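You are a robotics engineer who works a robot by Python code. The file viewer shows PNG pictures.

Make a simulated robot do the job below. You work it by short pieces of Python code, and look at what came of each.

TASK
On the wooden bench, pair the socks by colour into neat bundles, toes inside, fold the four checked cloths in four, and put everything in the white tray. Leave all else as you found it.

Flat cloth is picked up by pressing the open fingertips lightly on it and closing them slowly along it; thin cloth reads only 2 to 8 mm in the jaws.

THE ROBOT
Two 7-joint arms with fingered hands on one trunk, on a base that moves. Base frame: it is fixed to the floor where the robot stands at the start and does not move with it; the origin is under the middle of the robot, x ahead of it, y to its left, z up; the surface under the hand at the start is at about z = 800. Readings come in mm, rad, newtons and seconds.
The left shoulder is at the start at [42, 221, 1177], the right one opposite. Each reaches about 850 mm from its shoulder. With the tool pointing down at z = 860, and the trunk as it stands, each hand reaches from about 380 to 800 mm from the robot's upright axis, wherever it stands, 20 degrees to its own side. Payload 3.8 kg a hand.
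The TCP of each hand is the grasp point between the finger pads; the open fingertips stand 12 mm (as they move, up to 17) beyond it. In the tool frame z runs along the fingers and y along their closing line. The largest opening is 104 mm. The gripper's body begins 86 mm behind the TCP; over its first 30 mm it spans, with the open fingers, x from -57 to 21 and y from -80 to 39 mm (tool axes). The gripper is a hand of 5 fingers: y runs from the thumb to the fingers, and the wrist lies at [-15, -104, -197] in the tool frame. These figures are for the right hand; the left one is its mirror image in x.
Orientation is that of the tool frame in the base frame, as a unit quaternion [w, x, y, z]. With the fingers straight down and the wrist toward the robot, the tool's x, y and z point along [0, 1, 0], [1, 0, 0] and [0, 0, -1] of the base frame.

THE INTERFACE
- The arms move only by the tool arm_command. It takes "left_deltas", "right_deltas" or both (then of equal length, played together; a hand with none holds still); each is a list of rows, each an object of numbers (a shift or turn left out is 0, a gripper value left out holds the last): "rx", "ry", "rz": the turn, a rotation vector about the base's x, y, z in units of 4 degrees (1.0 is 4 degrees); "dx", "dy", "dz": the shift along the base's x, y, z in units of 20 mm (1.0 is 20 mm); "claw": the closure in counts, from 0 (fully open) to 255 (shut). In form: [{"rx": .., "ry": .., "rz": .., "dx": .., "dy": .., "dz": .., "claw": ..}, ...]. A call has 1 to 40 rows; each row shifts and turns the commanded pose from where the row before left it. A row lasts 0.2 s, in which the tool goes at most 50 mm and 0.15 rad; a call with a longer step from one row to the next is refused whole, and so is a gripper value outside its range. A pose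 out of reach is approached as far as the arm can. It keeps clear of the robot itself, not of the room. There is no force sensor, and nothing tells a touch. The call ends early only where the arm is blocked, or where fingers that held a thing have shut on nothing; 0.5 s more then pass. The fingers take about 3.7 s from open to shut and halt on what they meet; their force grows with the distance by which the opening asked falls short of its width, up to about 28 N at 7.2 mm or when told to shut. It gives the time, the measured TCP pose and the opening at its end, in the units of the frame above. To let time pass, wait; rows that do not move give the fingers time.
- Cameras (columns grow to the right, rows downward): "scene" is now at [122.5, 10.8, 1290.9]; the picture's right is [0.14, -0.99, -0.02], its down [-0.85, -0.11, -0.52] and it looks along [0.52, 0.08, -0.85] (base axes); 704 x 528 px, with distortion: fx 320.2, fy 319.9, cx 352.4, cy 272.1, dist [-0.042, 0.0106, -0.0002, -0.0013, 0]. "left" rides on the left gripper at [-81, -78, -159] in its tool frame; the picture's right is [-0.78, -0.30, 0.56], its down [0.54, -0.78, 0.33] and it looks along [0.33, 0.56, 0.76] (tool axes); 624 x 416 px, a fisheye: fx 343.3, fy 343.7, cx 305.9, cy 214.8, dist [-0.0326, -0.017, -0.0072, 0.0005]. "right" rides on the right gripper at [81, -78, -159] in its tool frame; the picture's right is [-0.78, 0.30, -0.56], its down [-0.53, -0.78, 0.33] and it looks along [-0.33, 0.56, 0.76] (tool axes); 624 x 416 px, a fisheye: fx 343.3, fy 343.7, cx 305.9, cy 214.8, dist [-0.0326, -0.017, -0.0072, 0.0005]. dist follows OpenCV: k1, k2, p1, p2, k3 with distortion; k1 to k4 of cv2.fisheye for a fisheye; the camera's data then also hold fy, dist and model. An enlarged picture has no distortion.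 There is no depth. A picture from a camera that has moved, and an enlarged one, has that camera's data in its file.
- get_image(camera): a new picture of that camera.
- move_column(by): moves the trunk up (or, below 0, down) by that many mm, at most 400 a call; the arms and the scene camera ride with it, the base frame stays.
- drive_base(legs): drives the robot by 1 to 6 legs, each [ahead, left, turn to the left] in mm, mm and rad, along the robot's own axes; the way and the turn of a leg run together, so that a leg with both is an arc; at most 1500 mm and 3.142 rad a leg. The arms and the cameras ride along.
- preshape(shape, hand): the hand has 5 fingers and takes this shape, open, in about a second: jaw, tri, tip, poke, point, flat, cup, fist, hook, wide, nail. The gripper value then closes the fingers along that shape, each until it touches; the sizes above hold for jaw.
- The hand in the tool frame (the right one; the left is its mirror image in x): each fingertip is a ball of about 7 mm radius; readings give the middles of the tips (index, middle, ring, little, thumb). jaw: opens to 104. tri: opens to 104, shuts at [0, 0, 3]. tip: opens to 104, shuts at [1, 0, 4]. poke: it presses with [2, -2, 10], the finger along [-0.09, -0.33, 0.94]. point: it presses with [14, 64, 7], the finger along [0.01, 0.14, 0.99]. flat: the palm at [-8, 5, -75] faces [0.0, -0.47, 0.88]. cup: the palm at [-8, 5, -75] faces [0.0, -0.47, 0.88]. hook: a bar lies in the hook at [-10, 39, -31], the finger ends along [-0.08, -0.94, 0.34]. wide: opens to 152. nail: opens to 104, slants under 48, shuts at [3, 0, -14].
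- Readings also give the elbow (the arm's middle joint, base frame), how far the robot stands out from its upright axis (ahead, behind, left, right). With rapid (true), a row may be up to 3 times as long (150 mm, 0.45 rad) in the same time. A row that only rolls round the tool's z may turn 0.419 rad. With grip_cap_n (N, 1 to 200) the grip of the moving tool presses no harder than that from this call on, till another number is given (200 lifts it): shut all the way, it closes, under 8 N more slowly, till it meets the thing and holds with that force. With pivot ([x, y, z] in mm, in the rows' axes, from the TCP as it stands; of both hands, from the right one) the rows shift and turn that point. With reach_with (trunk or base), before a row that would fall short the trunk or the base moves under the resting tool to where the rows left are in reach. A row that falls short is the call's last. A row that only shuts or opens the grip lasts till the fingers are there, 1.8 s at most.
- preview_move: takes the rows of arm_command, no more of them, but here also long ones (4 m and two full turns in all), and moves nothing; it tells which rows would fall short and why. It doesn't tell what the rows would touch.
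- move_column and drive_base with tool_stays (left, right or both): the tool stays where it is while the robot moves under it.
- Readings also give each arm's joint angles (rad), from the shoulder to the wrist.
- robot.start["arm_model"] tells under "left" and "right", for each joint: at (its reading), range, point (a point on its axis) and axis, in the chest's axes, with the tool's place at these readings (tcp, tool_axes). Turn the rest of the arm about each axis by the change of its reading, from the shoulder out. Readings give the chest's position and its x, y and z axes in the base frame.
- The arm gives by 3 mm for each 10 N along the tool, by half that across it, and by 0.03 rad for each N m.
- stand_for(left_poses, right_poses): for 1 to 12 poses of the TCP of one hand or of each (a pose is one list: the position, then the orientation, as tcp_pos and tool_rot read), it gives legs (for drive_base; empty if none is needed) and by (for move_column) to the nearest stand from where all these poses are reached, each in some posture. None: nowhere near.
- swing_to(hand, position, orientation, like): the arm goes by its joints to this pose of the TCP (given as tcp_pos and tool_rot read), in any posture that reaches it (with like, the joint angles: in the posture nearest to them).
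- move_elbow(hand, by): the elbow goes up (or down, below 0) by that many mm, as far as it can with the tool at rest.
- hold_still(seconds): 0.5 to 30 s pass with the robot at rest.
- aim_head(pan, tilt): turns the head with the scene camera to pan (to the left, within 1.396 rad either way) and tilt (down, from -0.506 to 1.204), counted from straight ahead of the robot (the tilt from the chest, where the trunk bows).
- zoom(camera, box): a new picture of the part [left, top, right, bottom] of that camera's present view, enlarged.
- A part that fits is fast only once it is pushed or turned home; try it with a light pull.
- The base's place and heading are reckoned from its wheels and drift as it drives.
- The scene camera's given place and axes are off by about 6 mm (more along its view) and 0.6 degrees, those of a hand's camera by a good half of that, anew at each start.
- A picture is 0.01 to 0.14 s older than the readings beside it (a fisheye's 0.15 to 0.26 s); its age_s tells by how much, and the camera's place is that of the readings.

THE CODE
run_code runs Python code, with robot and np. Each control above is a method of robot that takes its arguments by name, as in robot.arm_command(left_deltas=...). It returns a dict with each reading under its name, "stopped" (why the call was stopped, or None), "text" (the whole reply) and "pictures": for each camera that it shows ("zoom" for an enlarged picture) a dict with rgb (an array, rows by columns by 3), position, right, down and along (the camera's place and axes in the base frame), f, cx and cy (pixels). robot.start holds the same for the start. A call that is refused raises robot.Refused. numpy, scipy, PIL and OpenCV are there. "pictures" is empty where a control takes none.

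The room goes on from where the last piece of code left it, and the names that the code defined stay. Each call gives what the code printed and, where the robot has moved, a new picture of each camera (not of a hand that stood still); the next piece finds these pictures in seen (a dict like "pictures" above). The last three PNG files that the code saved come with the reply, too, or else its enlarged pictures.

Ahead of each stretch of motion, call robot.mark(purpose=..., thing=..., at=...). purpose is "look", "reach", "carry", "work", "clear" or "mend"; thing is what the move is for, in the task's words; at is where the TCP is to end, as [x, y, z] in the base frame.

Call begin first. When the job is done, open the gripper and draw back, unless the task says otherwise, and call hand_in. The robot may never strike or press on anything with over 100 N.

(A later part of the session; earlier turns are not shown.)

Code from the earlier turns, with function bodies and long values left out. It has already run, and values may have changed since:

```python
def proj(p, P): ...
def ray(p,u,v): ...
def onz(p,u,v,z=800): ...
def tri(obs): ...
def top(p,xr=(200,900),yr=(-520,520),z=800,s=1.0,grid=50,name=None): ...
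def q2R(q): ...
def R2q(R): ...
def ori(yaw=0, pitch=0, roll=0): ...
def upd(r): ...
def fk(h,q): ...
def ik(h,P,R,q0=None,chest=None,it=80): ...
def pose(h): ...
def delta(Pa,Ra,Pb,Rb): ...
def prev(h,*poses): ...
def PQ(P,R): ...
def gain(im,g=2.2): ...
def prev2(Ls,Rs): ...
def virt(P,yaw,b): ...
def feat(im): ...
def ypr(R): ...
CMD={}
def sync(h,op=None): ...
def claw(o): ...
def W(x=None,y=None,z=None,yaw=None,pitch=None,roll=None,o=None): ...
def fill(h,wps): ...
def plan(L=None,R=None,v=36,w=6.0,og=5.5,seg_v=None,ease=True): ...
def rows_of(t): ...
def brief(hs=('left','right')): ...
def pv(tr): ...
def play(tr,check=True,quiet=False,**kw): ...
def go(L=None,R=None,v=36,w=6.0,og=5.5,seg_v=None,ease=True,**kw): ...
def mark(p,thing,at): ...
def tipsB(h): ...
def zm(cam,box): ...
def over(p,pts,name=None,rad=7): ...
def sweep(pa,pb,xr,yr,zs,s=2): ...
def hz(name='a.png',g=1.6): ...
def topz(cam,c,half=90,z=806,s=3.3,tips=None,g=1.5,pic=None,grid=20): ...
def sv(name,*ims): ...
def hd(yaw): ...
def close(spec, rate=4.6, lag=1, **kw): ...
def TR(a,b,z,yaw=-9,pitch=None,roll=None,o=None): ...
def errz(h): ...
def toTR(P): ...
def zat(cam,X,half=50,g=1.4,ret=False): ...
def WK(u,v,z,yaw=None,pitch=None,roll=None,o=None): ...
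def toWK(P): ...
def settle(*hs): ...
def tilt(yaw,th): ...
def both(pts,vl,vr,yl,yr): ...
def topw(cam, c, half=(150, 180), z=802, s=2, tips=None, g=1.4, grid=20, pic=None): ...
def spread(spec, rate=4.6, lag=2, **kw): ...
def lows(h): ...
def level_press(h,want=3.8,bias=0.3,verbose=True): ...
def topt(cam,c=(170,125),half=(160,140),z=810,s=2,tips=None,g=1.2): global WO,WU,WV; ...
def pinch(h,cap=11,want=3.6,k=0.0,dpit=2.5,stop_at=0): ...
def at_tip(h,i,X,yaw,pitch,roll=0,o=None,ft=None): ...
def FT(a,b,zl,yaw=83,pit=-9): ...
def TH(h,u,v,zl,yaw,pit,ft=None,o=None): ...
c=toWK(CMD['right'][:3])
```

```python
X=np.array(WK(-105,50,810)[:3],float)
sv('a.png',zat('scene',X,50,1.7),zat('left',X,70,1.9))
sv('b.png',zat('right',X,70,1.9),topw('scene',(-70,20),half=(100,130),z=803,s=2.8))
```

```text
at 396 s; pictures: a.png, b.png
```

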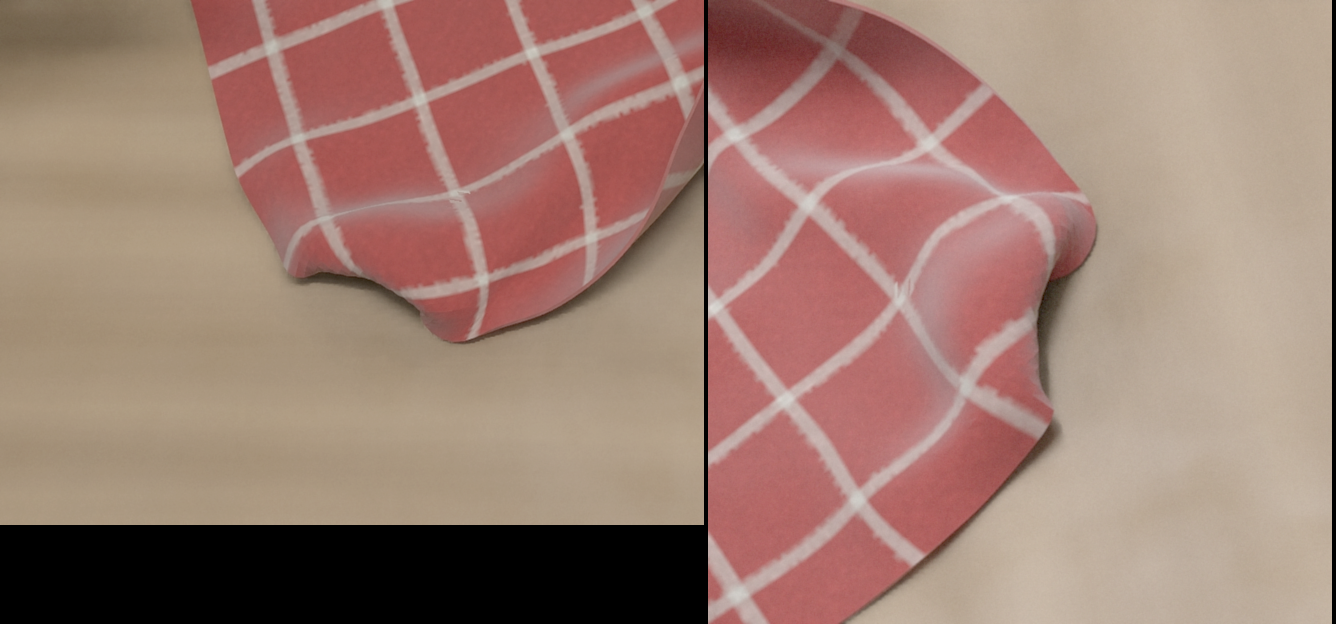

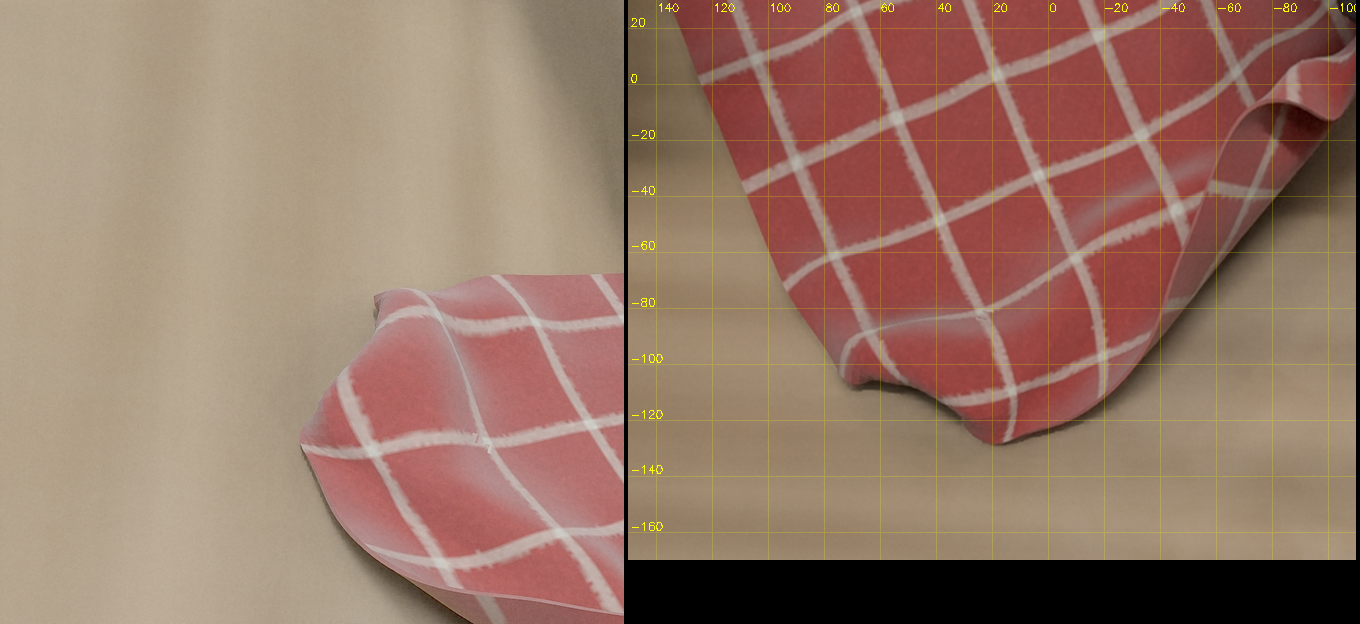

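```python
go(R=[WK(60,-135,895,48),WK(140,-140,900,54),WK(205,-130,895,58)],L=[WK(-20,140,915,-70),WK(-10,120,915,-55),WK(0,100,910,-45)],v=22)
sv('a.png',topw('scene',(80,20),half=(190,210),z=803,s=2,tips=tipsB('left')))
sv('b.png',topw('left',(20,20),half=(130,130),z=803,s=2.6,tips=tipsB('left')))
```

```text
t 399.1 rows 12 wall 12.2
left tcp [489.2  98.8 910.6] ypr [-45.1   2.2   0.3] err [-0.1 -0.2  0.6] w 43.5 elb [ 238.  459. 1148.] q [ 1.15  1.42 -1.28  2.34  1.1  -0.81  0.39]
    tips y [ 28.8  28.9  29.1 -28.9] z [ 4.   4.5 -0.1  2.8] low [900.7 900.3 905.  899.7]
right tcp [ 660.1 -157.9  895.2] ypr [57.9  2.2  0.2] err [0.7 0.  0.2] w 3.0 elb [ 317. -399. 1132.] q [ 1.51  0.49 -1.56  1.15  1.86 -0.86 -0.65]
    tips y [ 9.2  8.7  3.  -5.9] z [4.9 4.6 0.6 2.6] low [883.7 883.9 887.6 885.4]
at 399 s; pictures: scene, right, left, a.png, b.png
```

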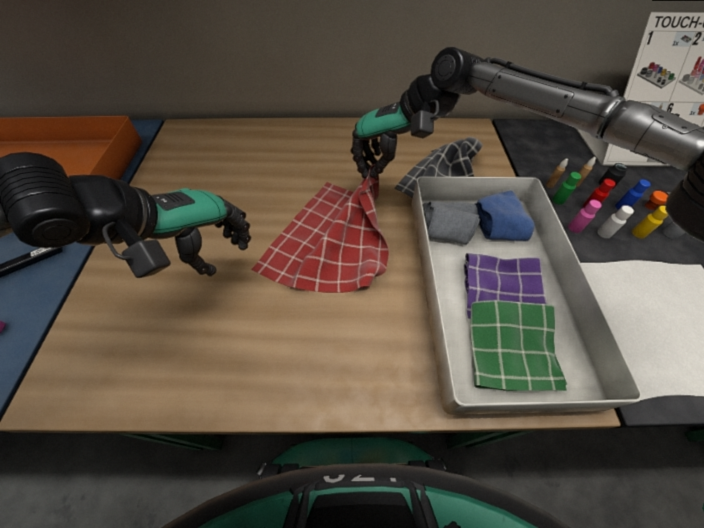

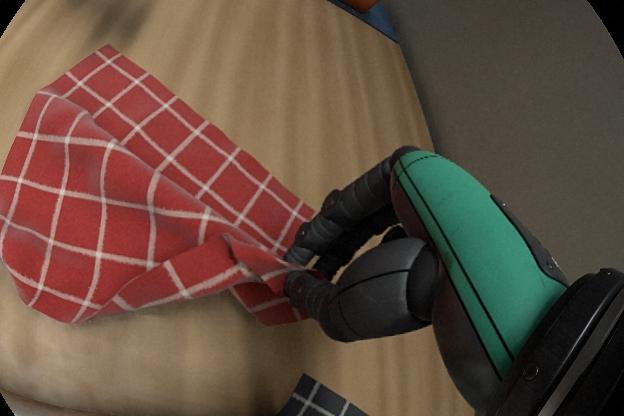

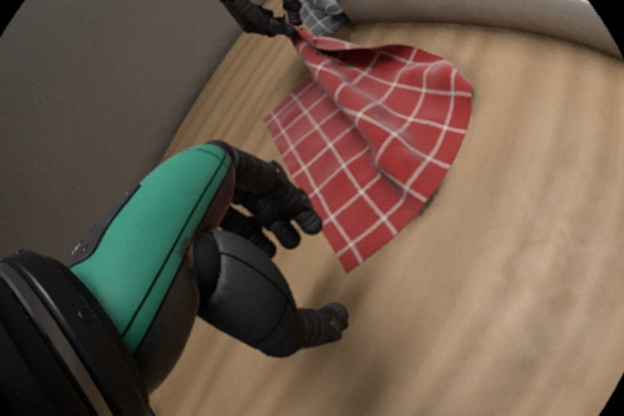

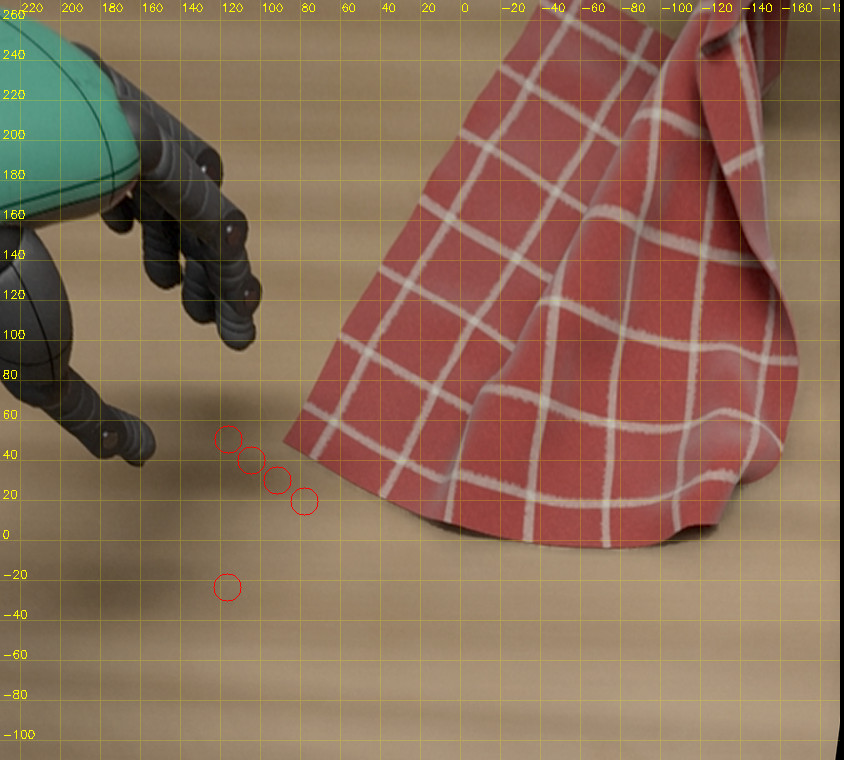

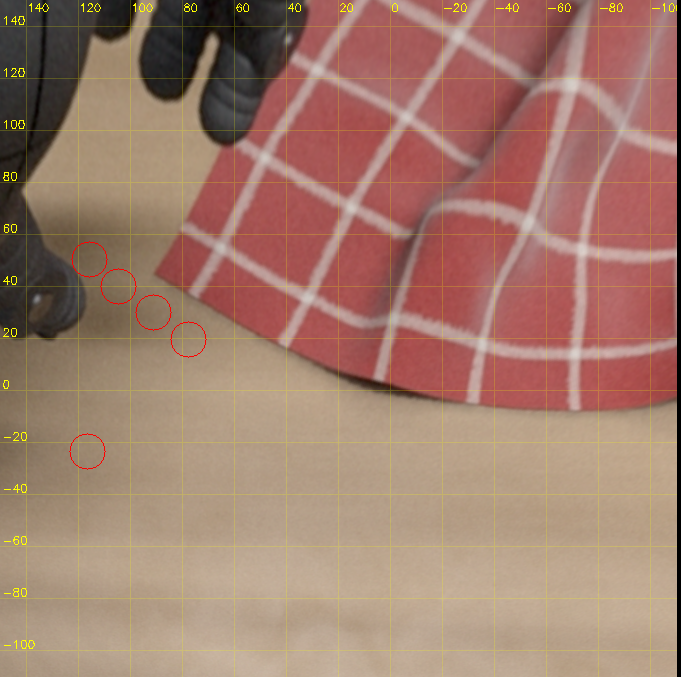

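```python
go(R=[WK(160,-100,975,52),WK(120,-40,1050,46),WK(110,0,1090,42)],L=[WK(0,150,915,-48),WK(0,190,920,-52),WK(0,210,920,-55)],v=26)
T=tipsB('right')[4]
ps=zat('scene',T-[0,0,190],130,ret=True); pl=zat('left',T-[0,0,200],150,ret=True)
sv('a.png',gain(ps['rgb'],1.5),gain(pl['rgb'],1.7))
```

```text
t 401.9 rows 11 wall 12.5
left tcp [505.1 207.6 920.8] ypr [-54.9   2.2  -0.1] err [ 0.1 -0.3  0.8] w 43.5 elb [ 179.  477. 1183.] q [ 1.15  1.66 -1.26  2.14  1.79 -0.73 -0.48]
    tips y [ 28.8  28.9  29.1 -28.9] z [ 4.   4.5 -0.1  2.8] low [910.9 910.4 915.  909.9]
right tcp [ 584.3  -16.  1090.4] ypr [41.9  1.9 -0. ] err [ 0.4 -0.3  0.4] w 3.0 elb [ 323. -370. 1261.] q [ 1.99  0.39 -1.64  1.58  1.62 -0.98  0.38]
    tips y [ 9.2  8.7  3.  -5.9] z [4.9 4.6 0.6 2.6] low [1078.8 1079.1 1082.9 1080.6]
at 402 s; pictures: scene, right, left, a.png
```

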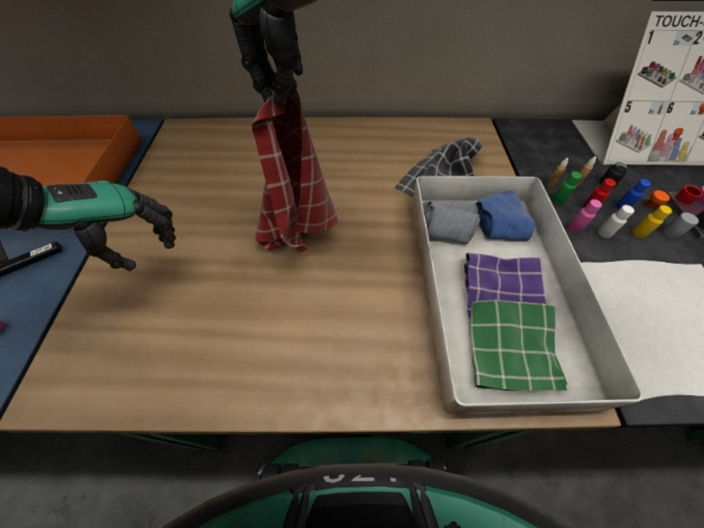

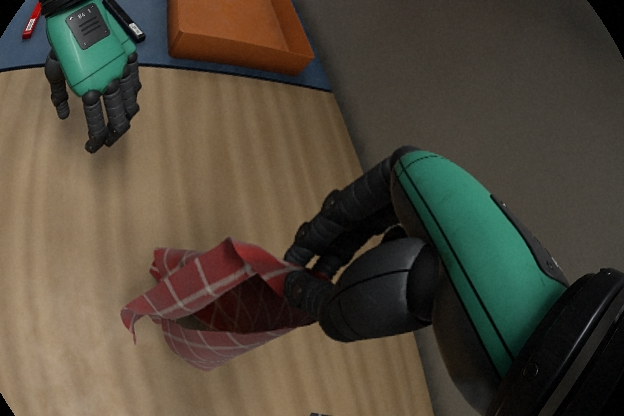

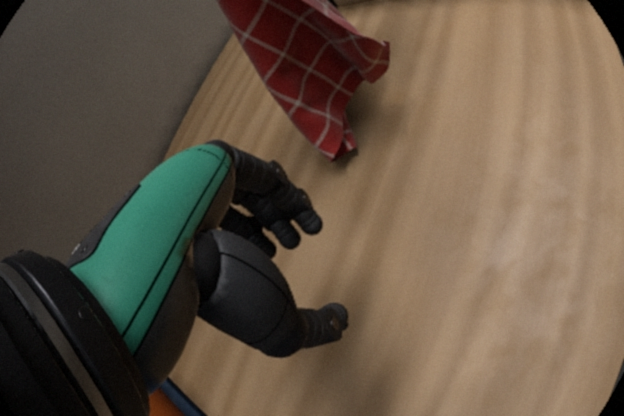

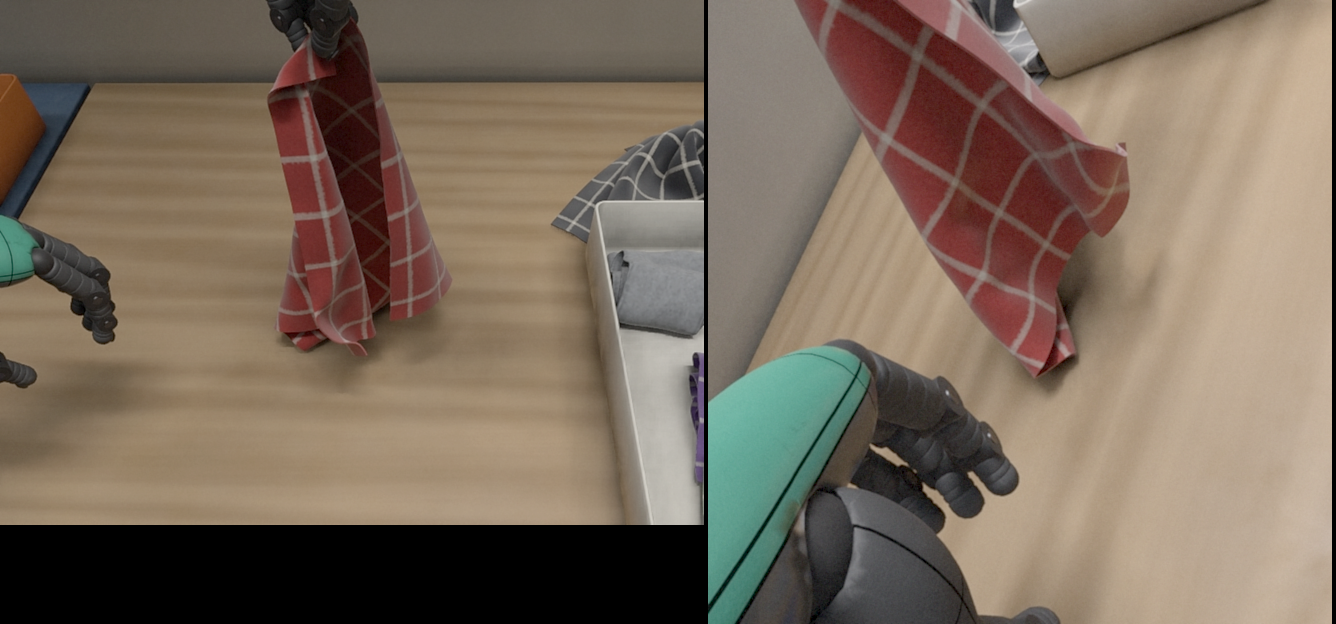

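```python
X,e=tri([(ps,365,355),(pl,1123-708,144)]); print(X,toWK(X),e)
ps=zat('scene',X+[0,10,10],30,ret=True); pl=zat('left',X+[0,10,10],45,ret=True); pr=zat('right',X+[0,10,10],50,ret=True)
sv('a.png',gain(ps['rgb'],1.7),gain(pl['rgb'],1.9)); sv('b.png',gain(pr['rgb'],1.8))
```

```text
[501.  -17.9 886.7] [ 28.3 -14. ] [7.3 7.3]
at 405 s; pictures: a.png, b.png
```

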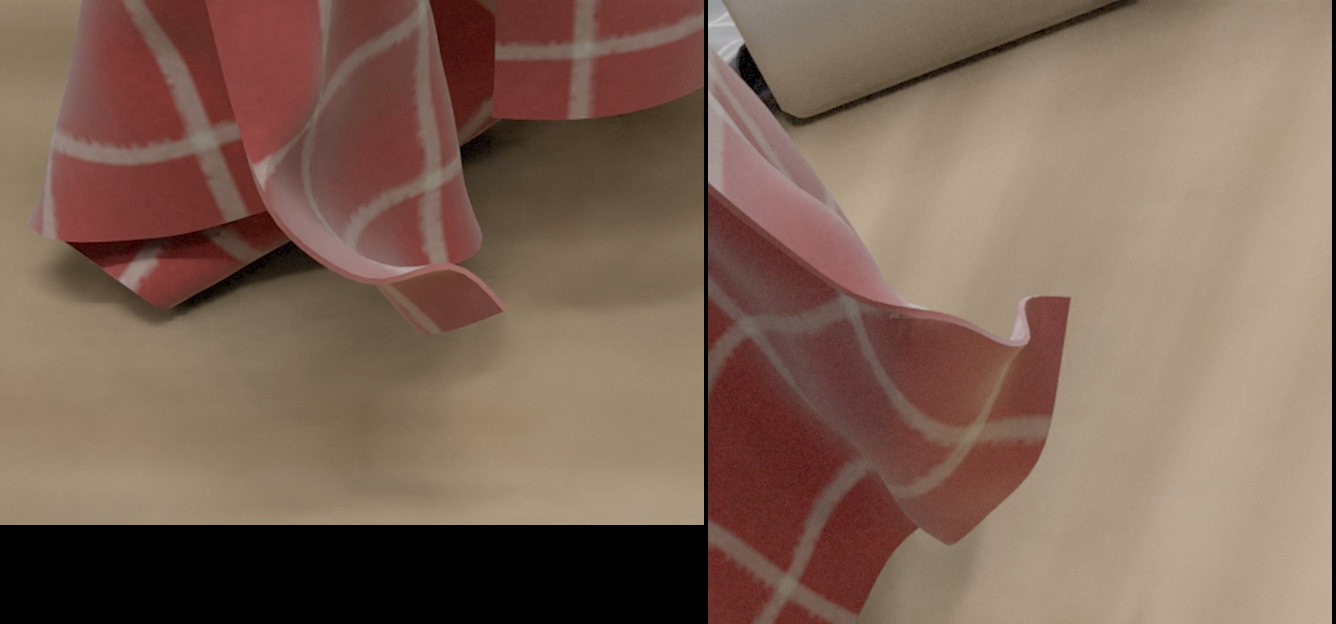

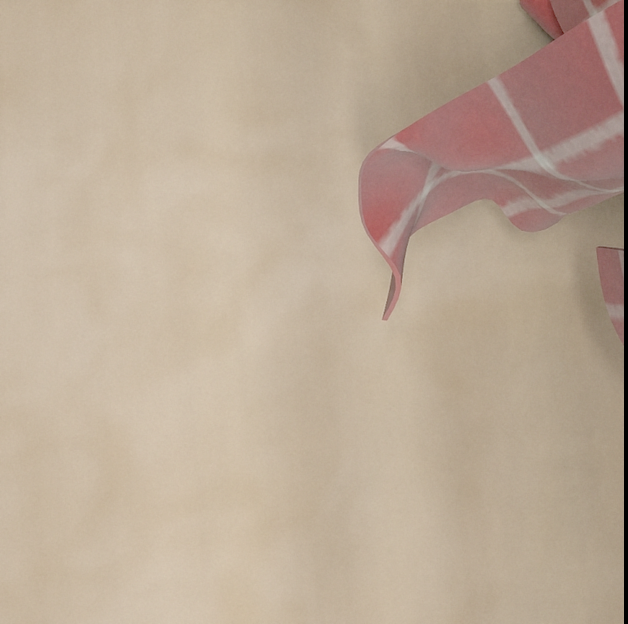

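```python
go(R=[WK(75,50,1092,42),WK(100,15,1050,46),WK(140,-40,990,52),WK(180,-95,935,56),WK(212,-138,895,58)],v=22)
ps=zat('scene',np.array(WK(70,-10,810)[:3],float),90,ret=True); pl=zat('left',np.array(WK(70,-10,810)[:3],float),110,ret=True)
sv('a.png',gain(ps['rgb'],1.5),gain(pl['rgb'],1.7))
sv('b.png',topw('scene',(100,0),half=(170,190),z=803,s=2.2))
```

```text
t 411.4 rows 18 wall 19.0
right tcp [ 665.7 -166.8  894.6] ypr [58.  2. -0.] err [ 0.6  0.  -0.4] w 3.0 elb [ 319. -397. 1132.] q [ 1.51  0.48 -1.56  1.11  1.88 -0.88 -0.7 ]
    tips y [ 9.2  7.4  3.  -5.9] z [4.9 4.2 0.6 2.6] low [883.  883.7 887.1 884.8]
at 411 s; pictures: scene, right, a.png, b.png
```

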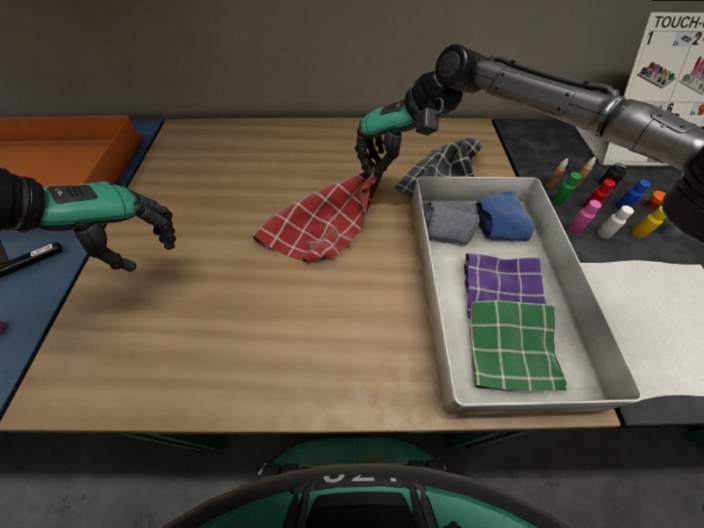

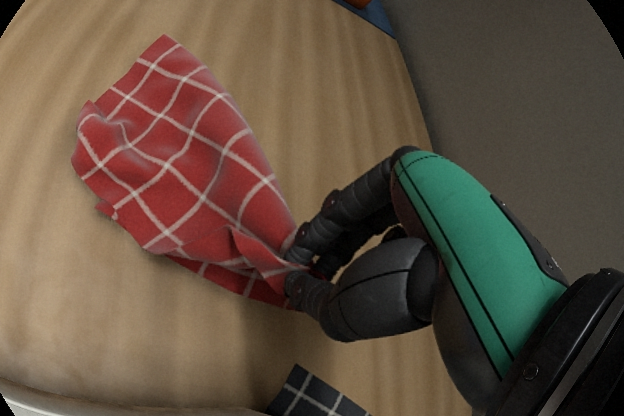

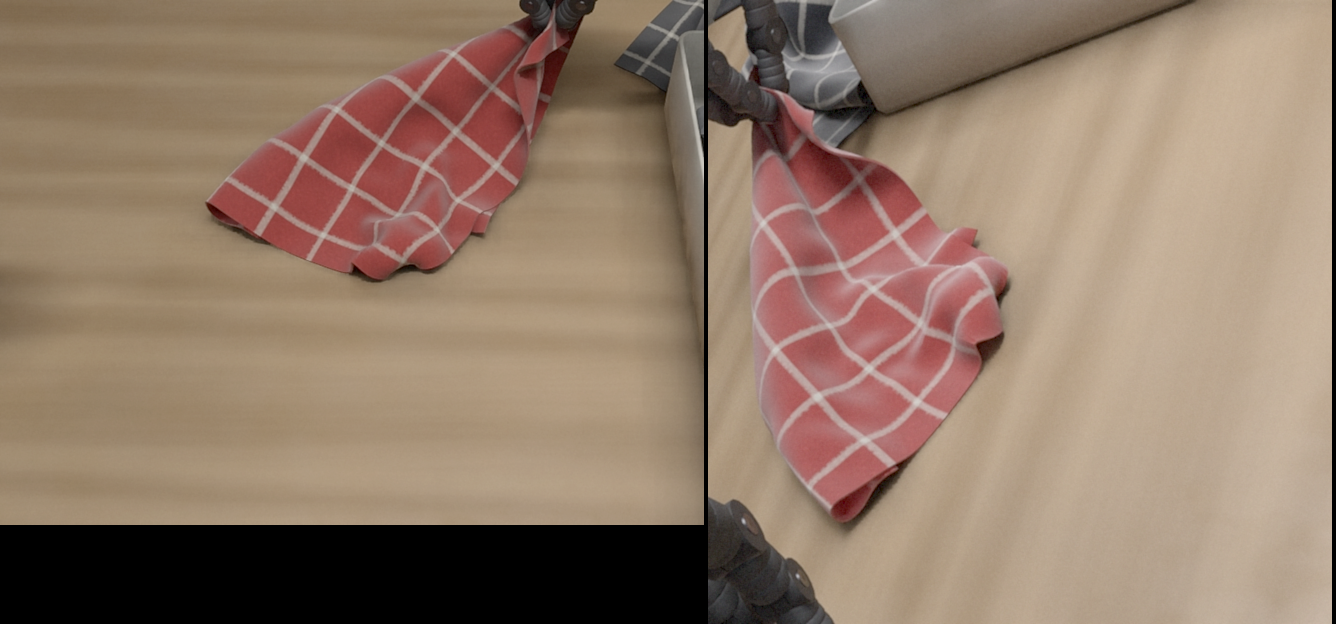

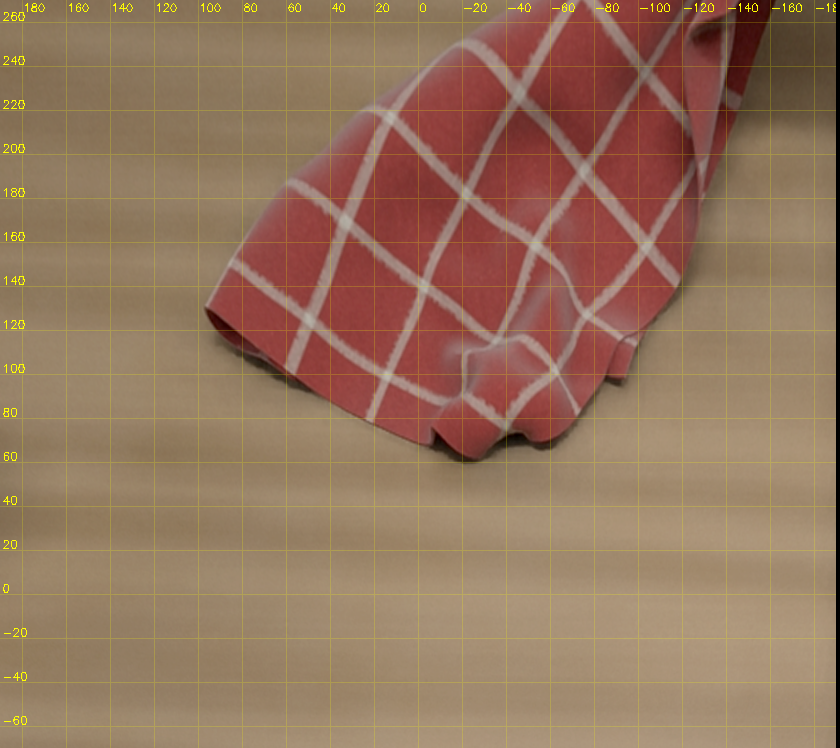

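```python
X=np.array(WK(85,-45,810)[:3],float)
ps=zat('scene',X,32,ret=True); pl=zat('left',X,42,ret=True); pr=zat('right',X,55,ret=True)
sv('a.png',gain(ps['rgb'],1.7),gain(pl['rgb'],1.9)); sv('b.png',gain(pr['rgb'],1.8))
```

```text
at 411 s; pictures: a.png, b.png
```

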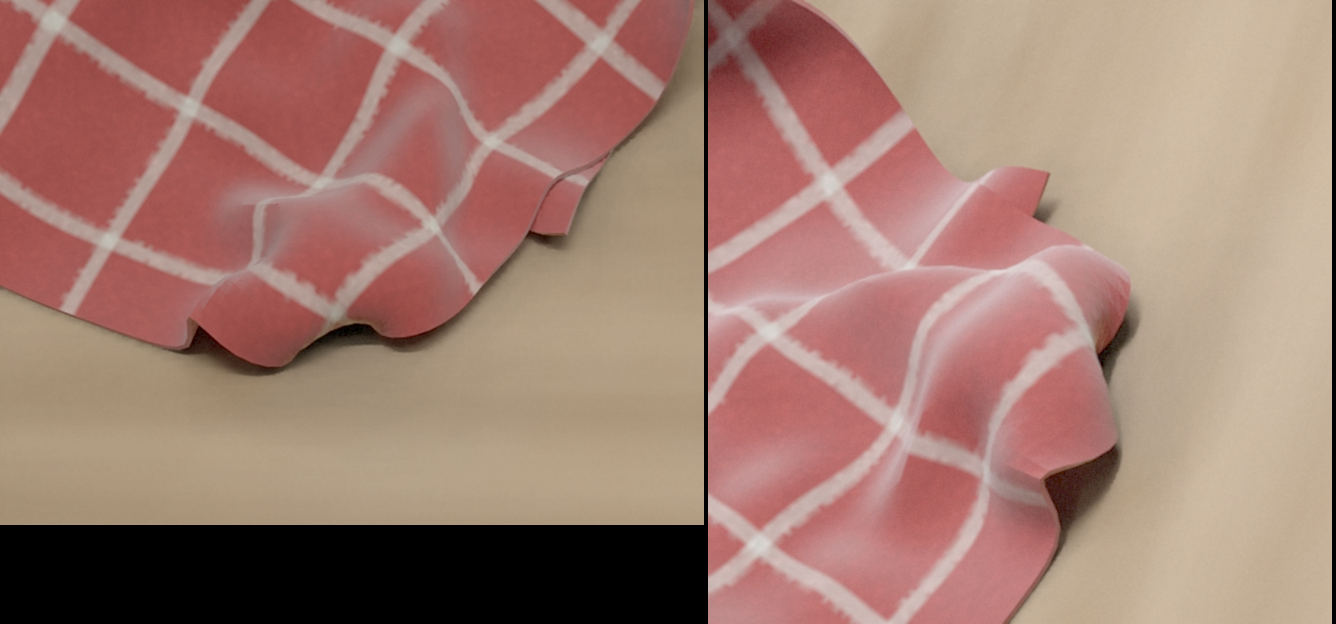

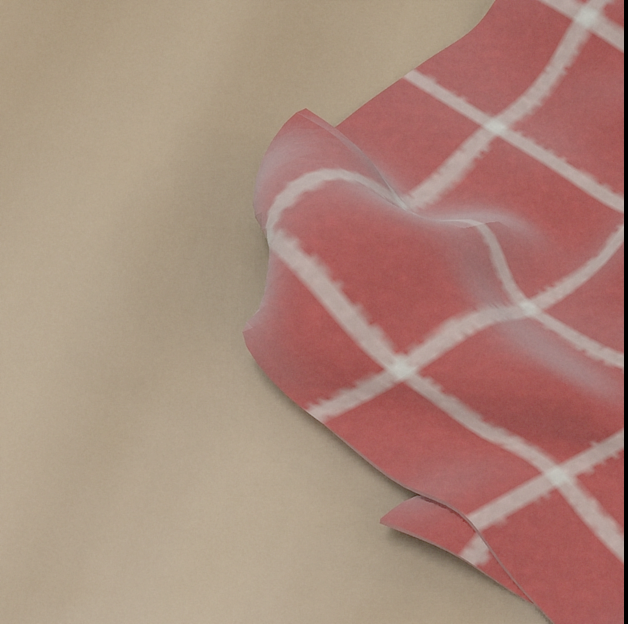

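```python
mark('reach','red cloth',WK(100,-45,840))
go(L=[WK(40,80,895,-38,8),TH('left',70,-40,835,-20,12)],v=30)
X=np.array(WK(80,-42,812)[:3],float)
pl=zat('left',X,60,ret=True)
sv('a.png',gain(pl['rgb'],1.9),topw('left',(95,-40),half=(60,70),z=812,s=4.5,tips=tipsB('left')))
sv('b.png',gain(ps['rgb'],1.7),gain(pr['rgb'],1.8))
```

```text
t 414.1 rows 11 wall 14.5
left tcp [565.  -58.6 851.5] ypr [-19.8  12.   -0. ] err [ 0.1 -0.5  0.8] w 43.5 elb [ 354.  323. 1041.] q [ 1.07  0.7  -1.39  2.    0.27 -1.18  1.22]
    tips y [ 28.8  28.9  29.1 -28.9] z [ 4.   4.5 -0.1  2.8] low [846.6 846.1 850.6 835.7]
at 414 s; pictures: scene, left, a.png, b.png
```

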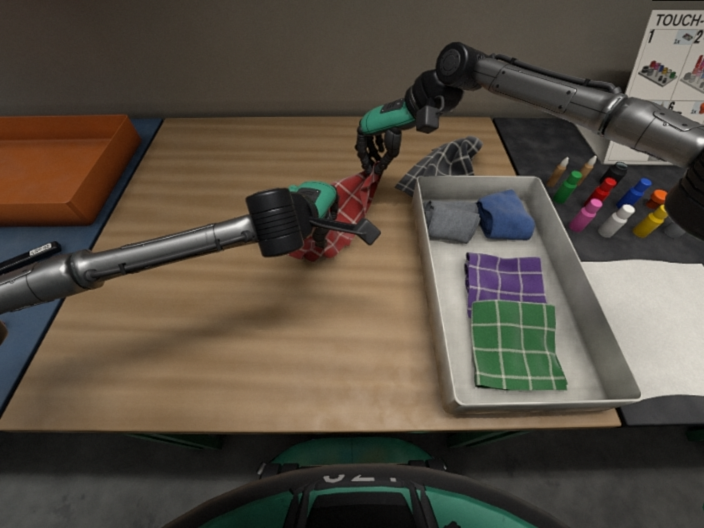

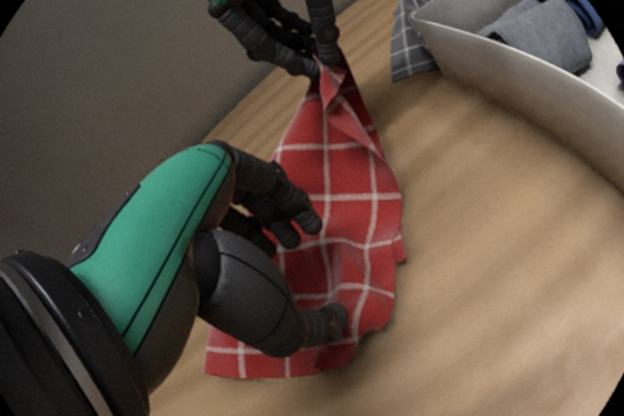

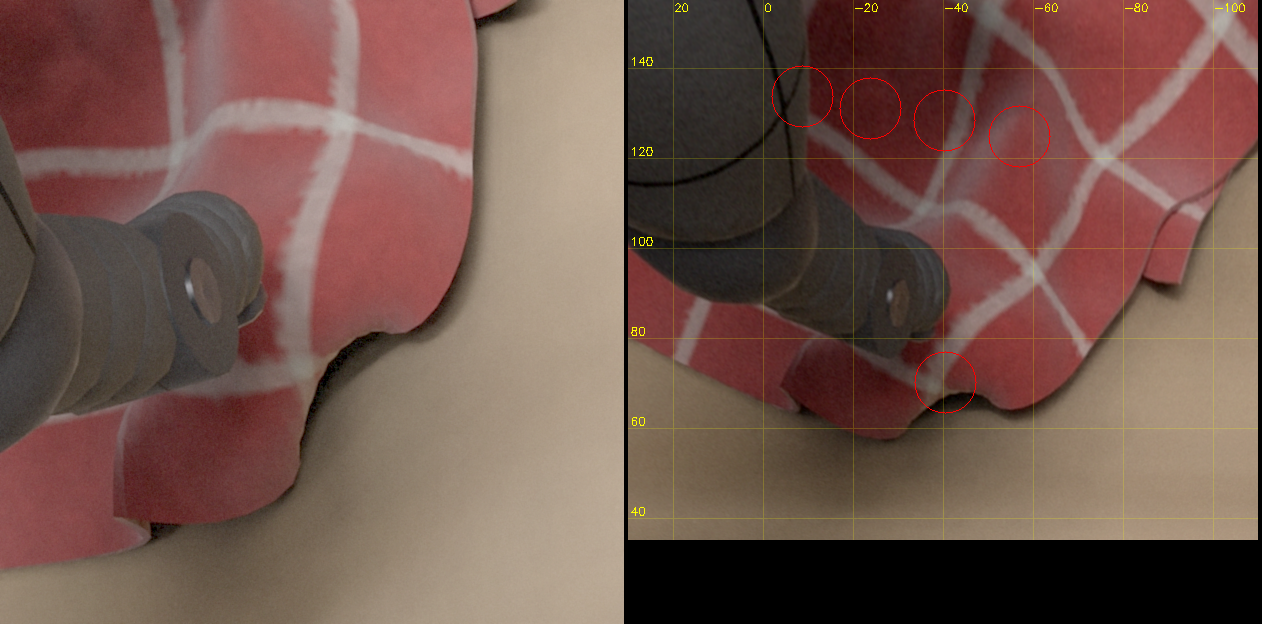

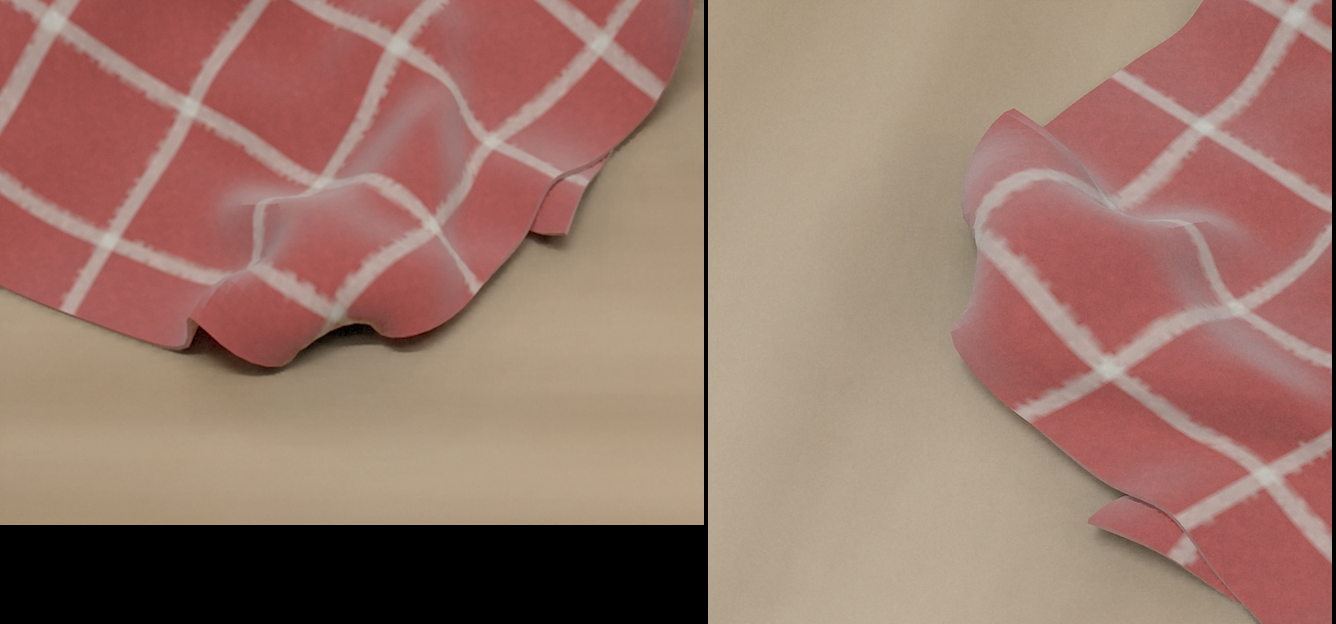

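```python
mark('work','red cloth',WK(140,-40,820))
go(L=[TH('left',76,-40,815,-20,12),TH('left',77,-40,805.5,-20,12)],v=9)
go(L=[TH('left',112,-33,805,-20,12)],v=7)
X=np.array(WK(90,-42,806)[:3],float)
sv('a.png',zat('left',X,75,1.9),topw('left',(100,-40),half=(60,70),z=804,s=4.5,tips=tipsB('left')))
sv('b.png',zat('right',X,55,1.8))
```

```text
t 415.5 rows 5 wall 8.1
left tcp [571.5 -60.  821.5] ypr [-19.9  12.   -0. ] err [-0.4 -0.9  0.3] w 43.5 elb [ 350.  317. 1030.] q [ 1.03  0.68 -1.4   1.92  0.22 -1.12  1.24]
    tips y [ 28.8  28.9  29.1 -28.9] z [ 4.   4.5 -0.1  2.8] low [816.6 816.1 820.7 805.7]
t 417.4 rows 7 wall 12.7
left tcp [607.5 -57.7 821.3] ypr [-19.9  12.   -0. ] err [-0.  -0.5  0.6] w 43.5 elb [ 358.  309. 1036.] q [ 1.07  0.65 -1.4   1.8   0.27 -1.04  1.19]
    tips y [ 28.8  28.9  29.1 -28.9] z [ 4.   4.5 -0.1  2.8] low [816.4 815.9 820.5 805.5]
at 417 s; pictures: scene, left, a.png, b.png
```

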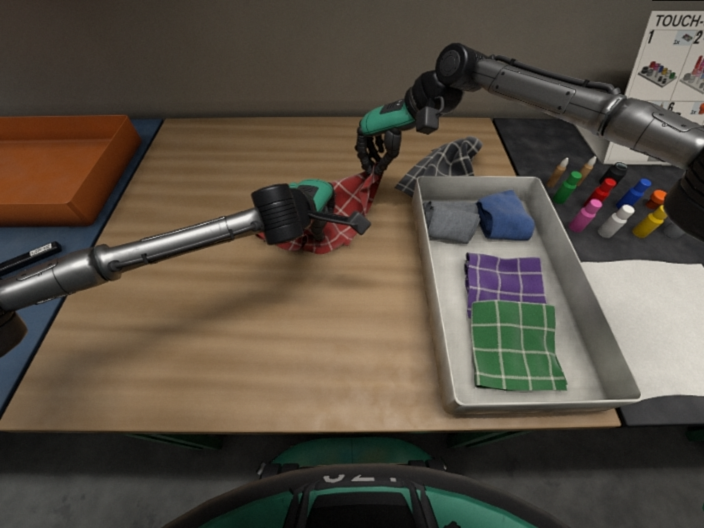

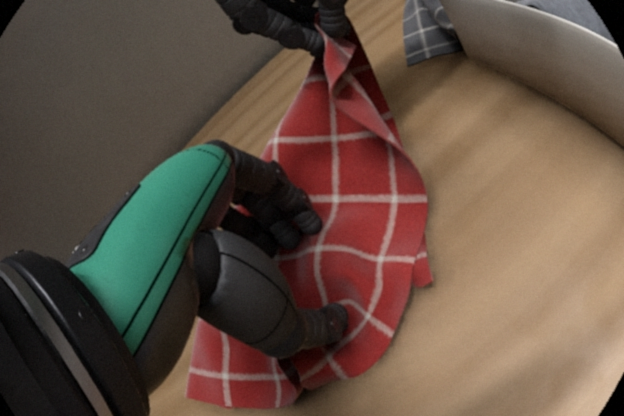

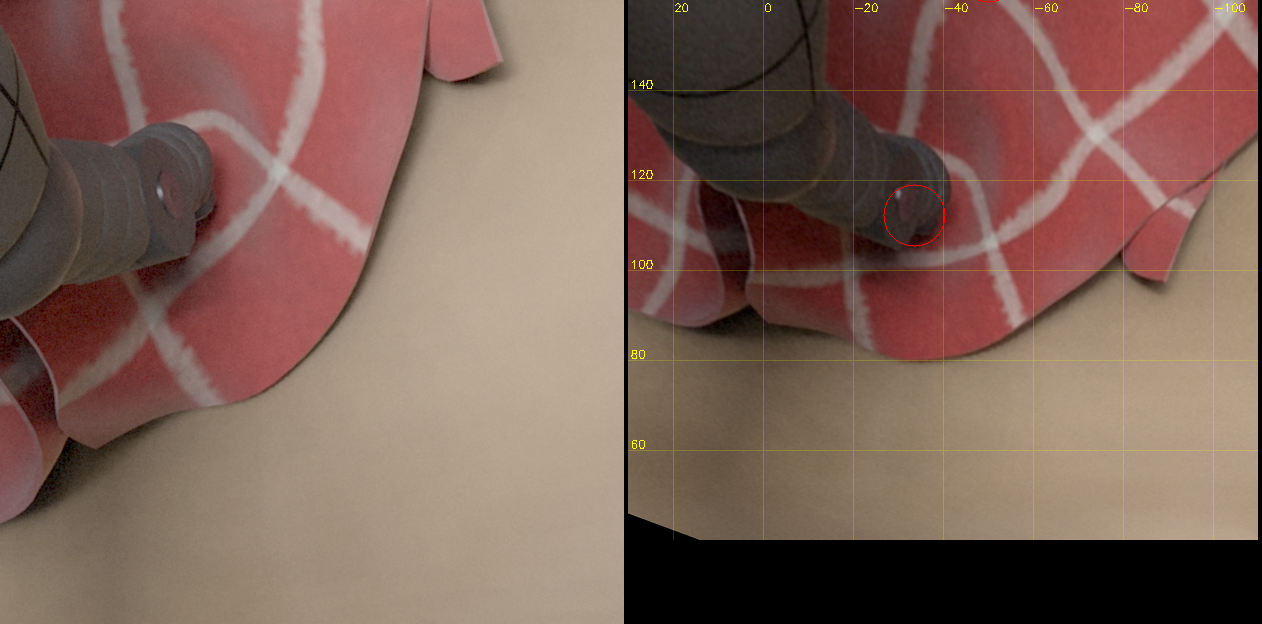

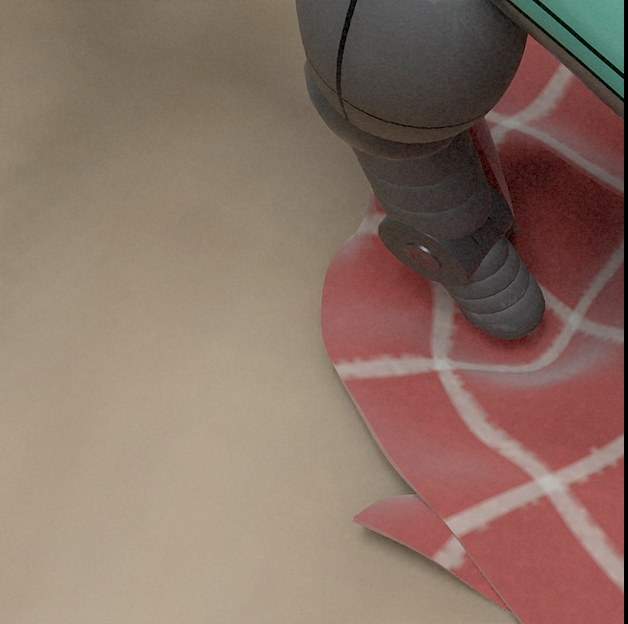

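```python
mark('reach','red cloth',WK(105,-35,835))
go(L=[TH('left',111,-32,828,-22,11),TH('left',93,-10,830,-55,3)],v=14)
X=np.array(WK(95,-20,806)[:3],float)
sv('a.png',zat('left',X,85,1.9),topw('left',(100,-25),half=(60,70),z=804,s=4.5,tips=tipsB('left')))
sv('b.png',zat('right',X,55,1.8),zat('scene',X,32,1.8))
```

```text
t 419.7 rows 9 wall 14.0
left tcp [582.9 -47.1 842. ] ypr [-55.1   2.9   0. ] err [-0.  -1.   0.7] w 43.5 elb [ 368.  337. 1090.] q [ 1.28  0.77 -1.49  1.75  1.08 -0.74  0.26]
    tips y [ 28.8  28.9  29.1 -28.9] z [ 4.   4.5 -0.1  2.8] low [832.5 832.  836.6 830.7]
at 420 s; pictures: scene, left, a.png, b.png
```

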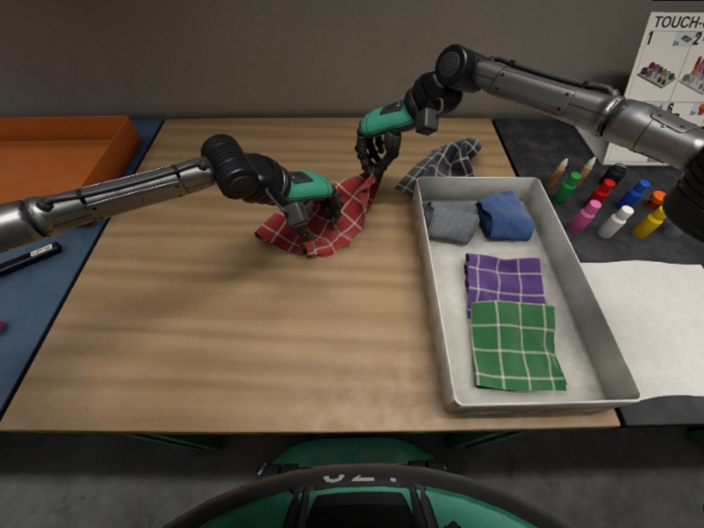

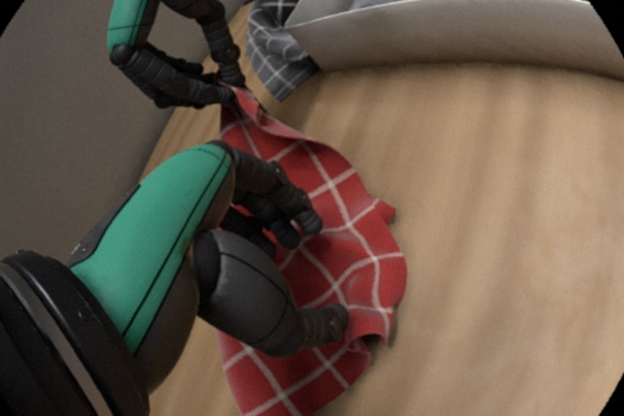

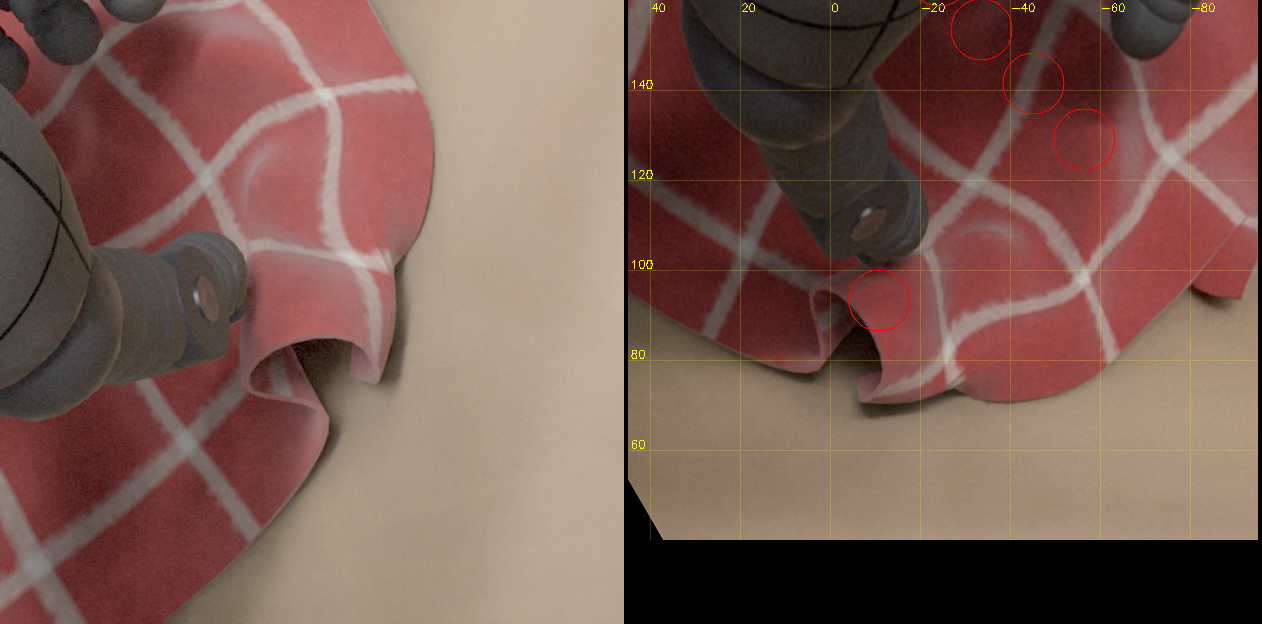

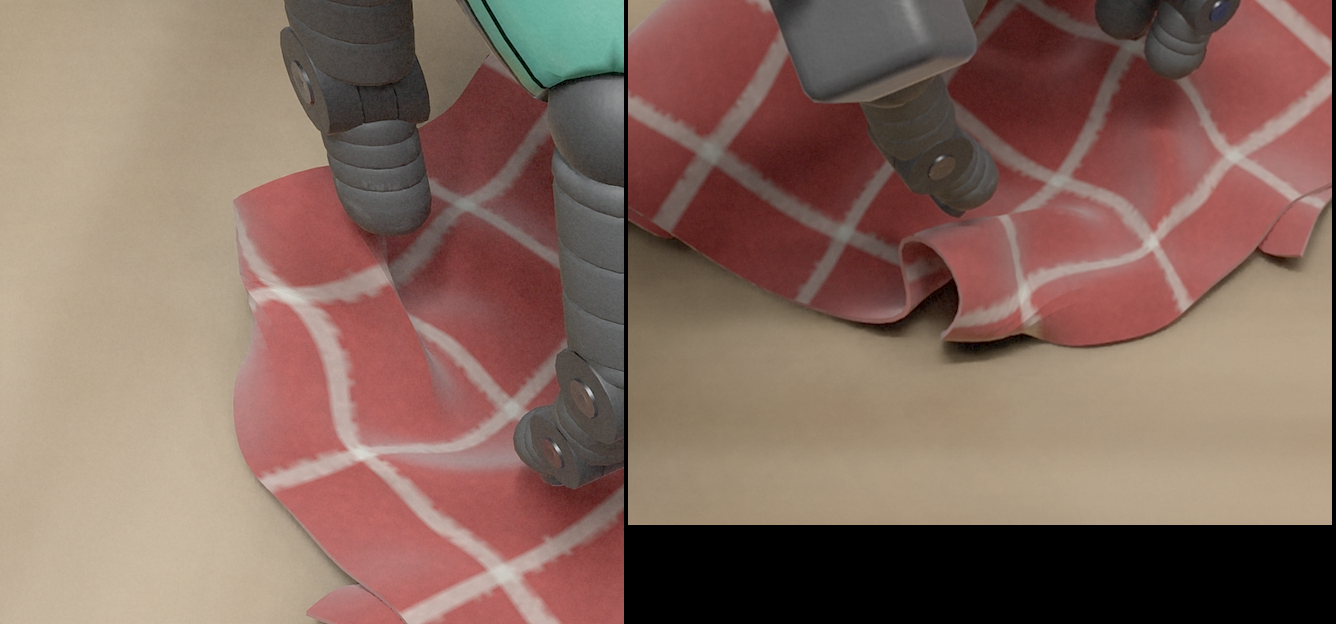

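```python
go(L=[TH('left',58,-12,832,-17,1),TH('left',58,-12,802.5,-17,0.5)],v=12)
print(errz('left'),lows('left'))
X=np.array(WK(90,-20,806)[:3],float)
sv('a.png',zat('left',X,85,1.9),topw('left',(100,-25),half=(60,70),z=808,s=4.5,tips=tipsB('left')))
sv('b.png',zat('right',X,55,1.8))
```

```text
t 422.6 rows 12 wall 15.1
left tcp [558.2 -28.1 813.1] ypr [-17.1   0.8  -0. ] err [-0.4 -0.5  0.5] w 43.5 elb [ 358.  328. 1054.] q [ 1.13  0.72 -1.45  1.92  0.49 -1.17  1.19]
    tips y [ 28.8  28.9  29.1 -28.9] z [ 4.   4.5 -0.1  2.8] low [802.5 802.  806.6 802.9]
0.5479097395173085 [802.51967369 802.00932649 806.60009847 818.01851689 802.88453804]
at 423 s; pictures: scene, left, a.png, b.png
```

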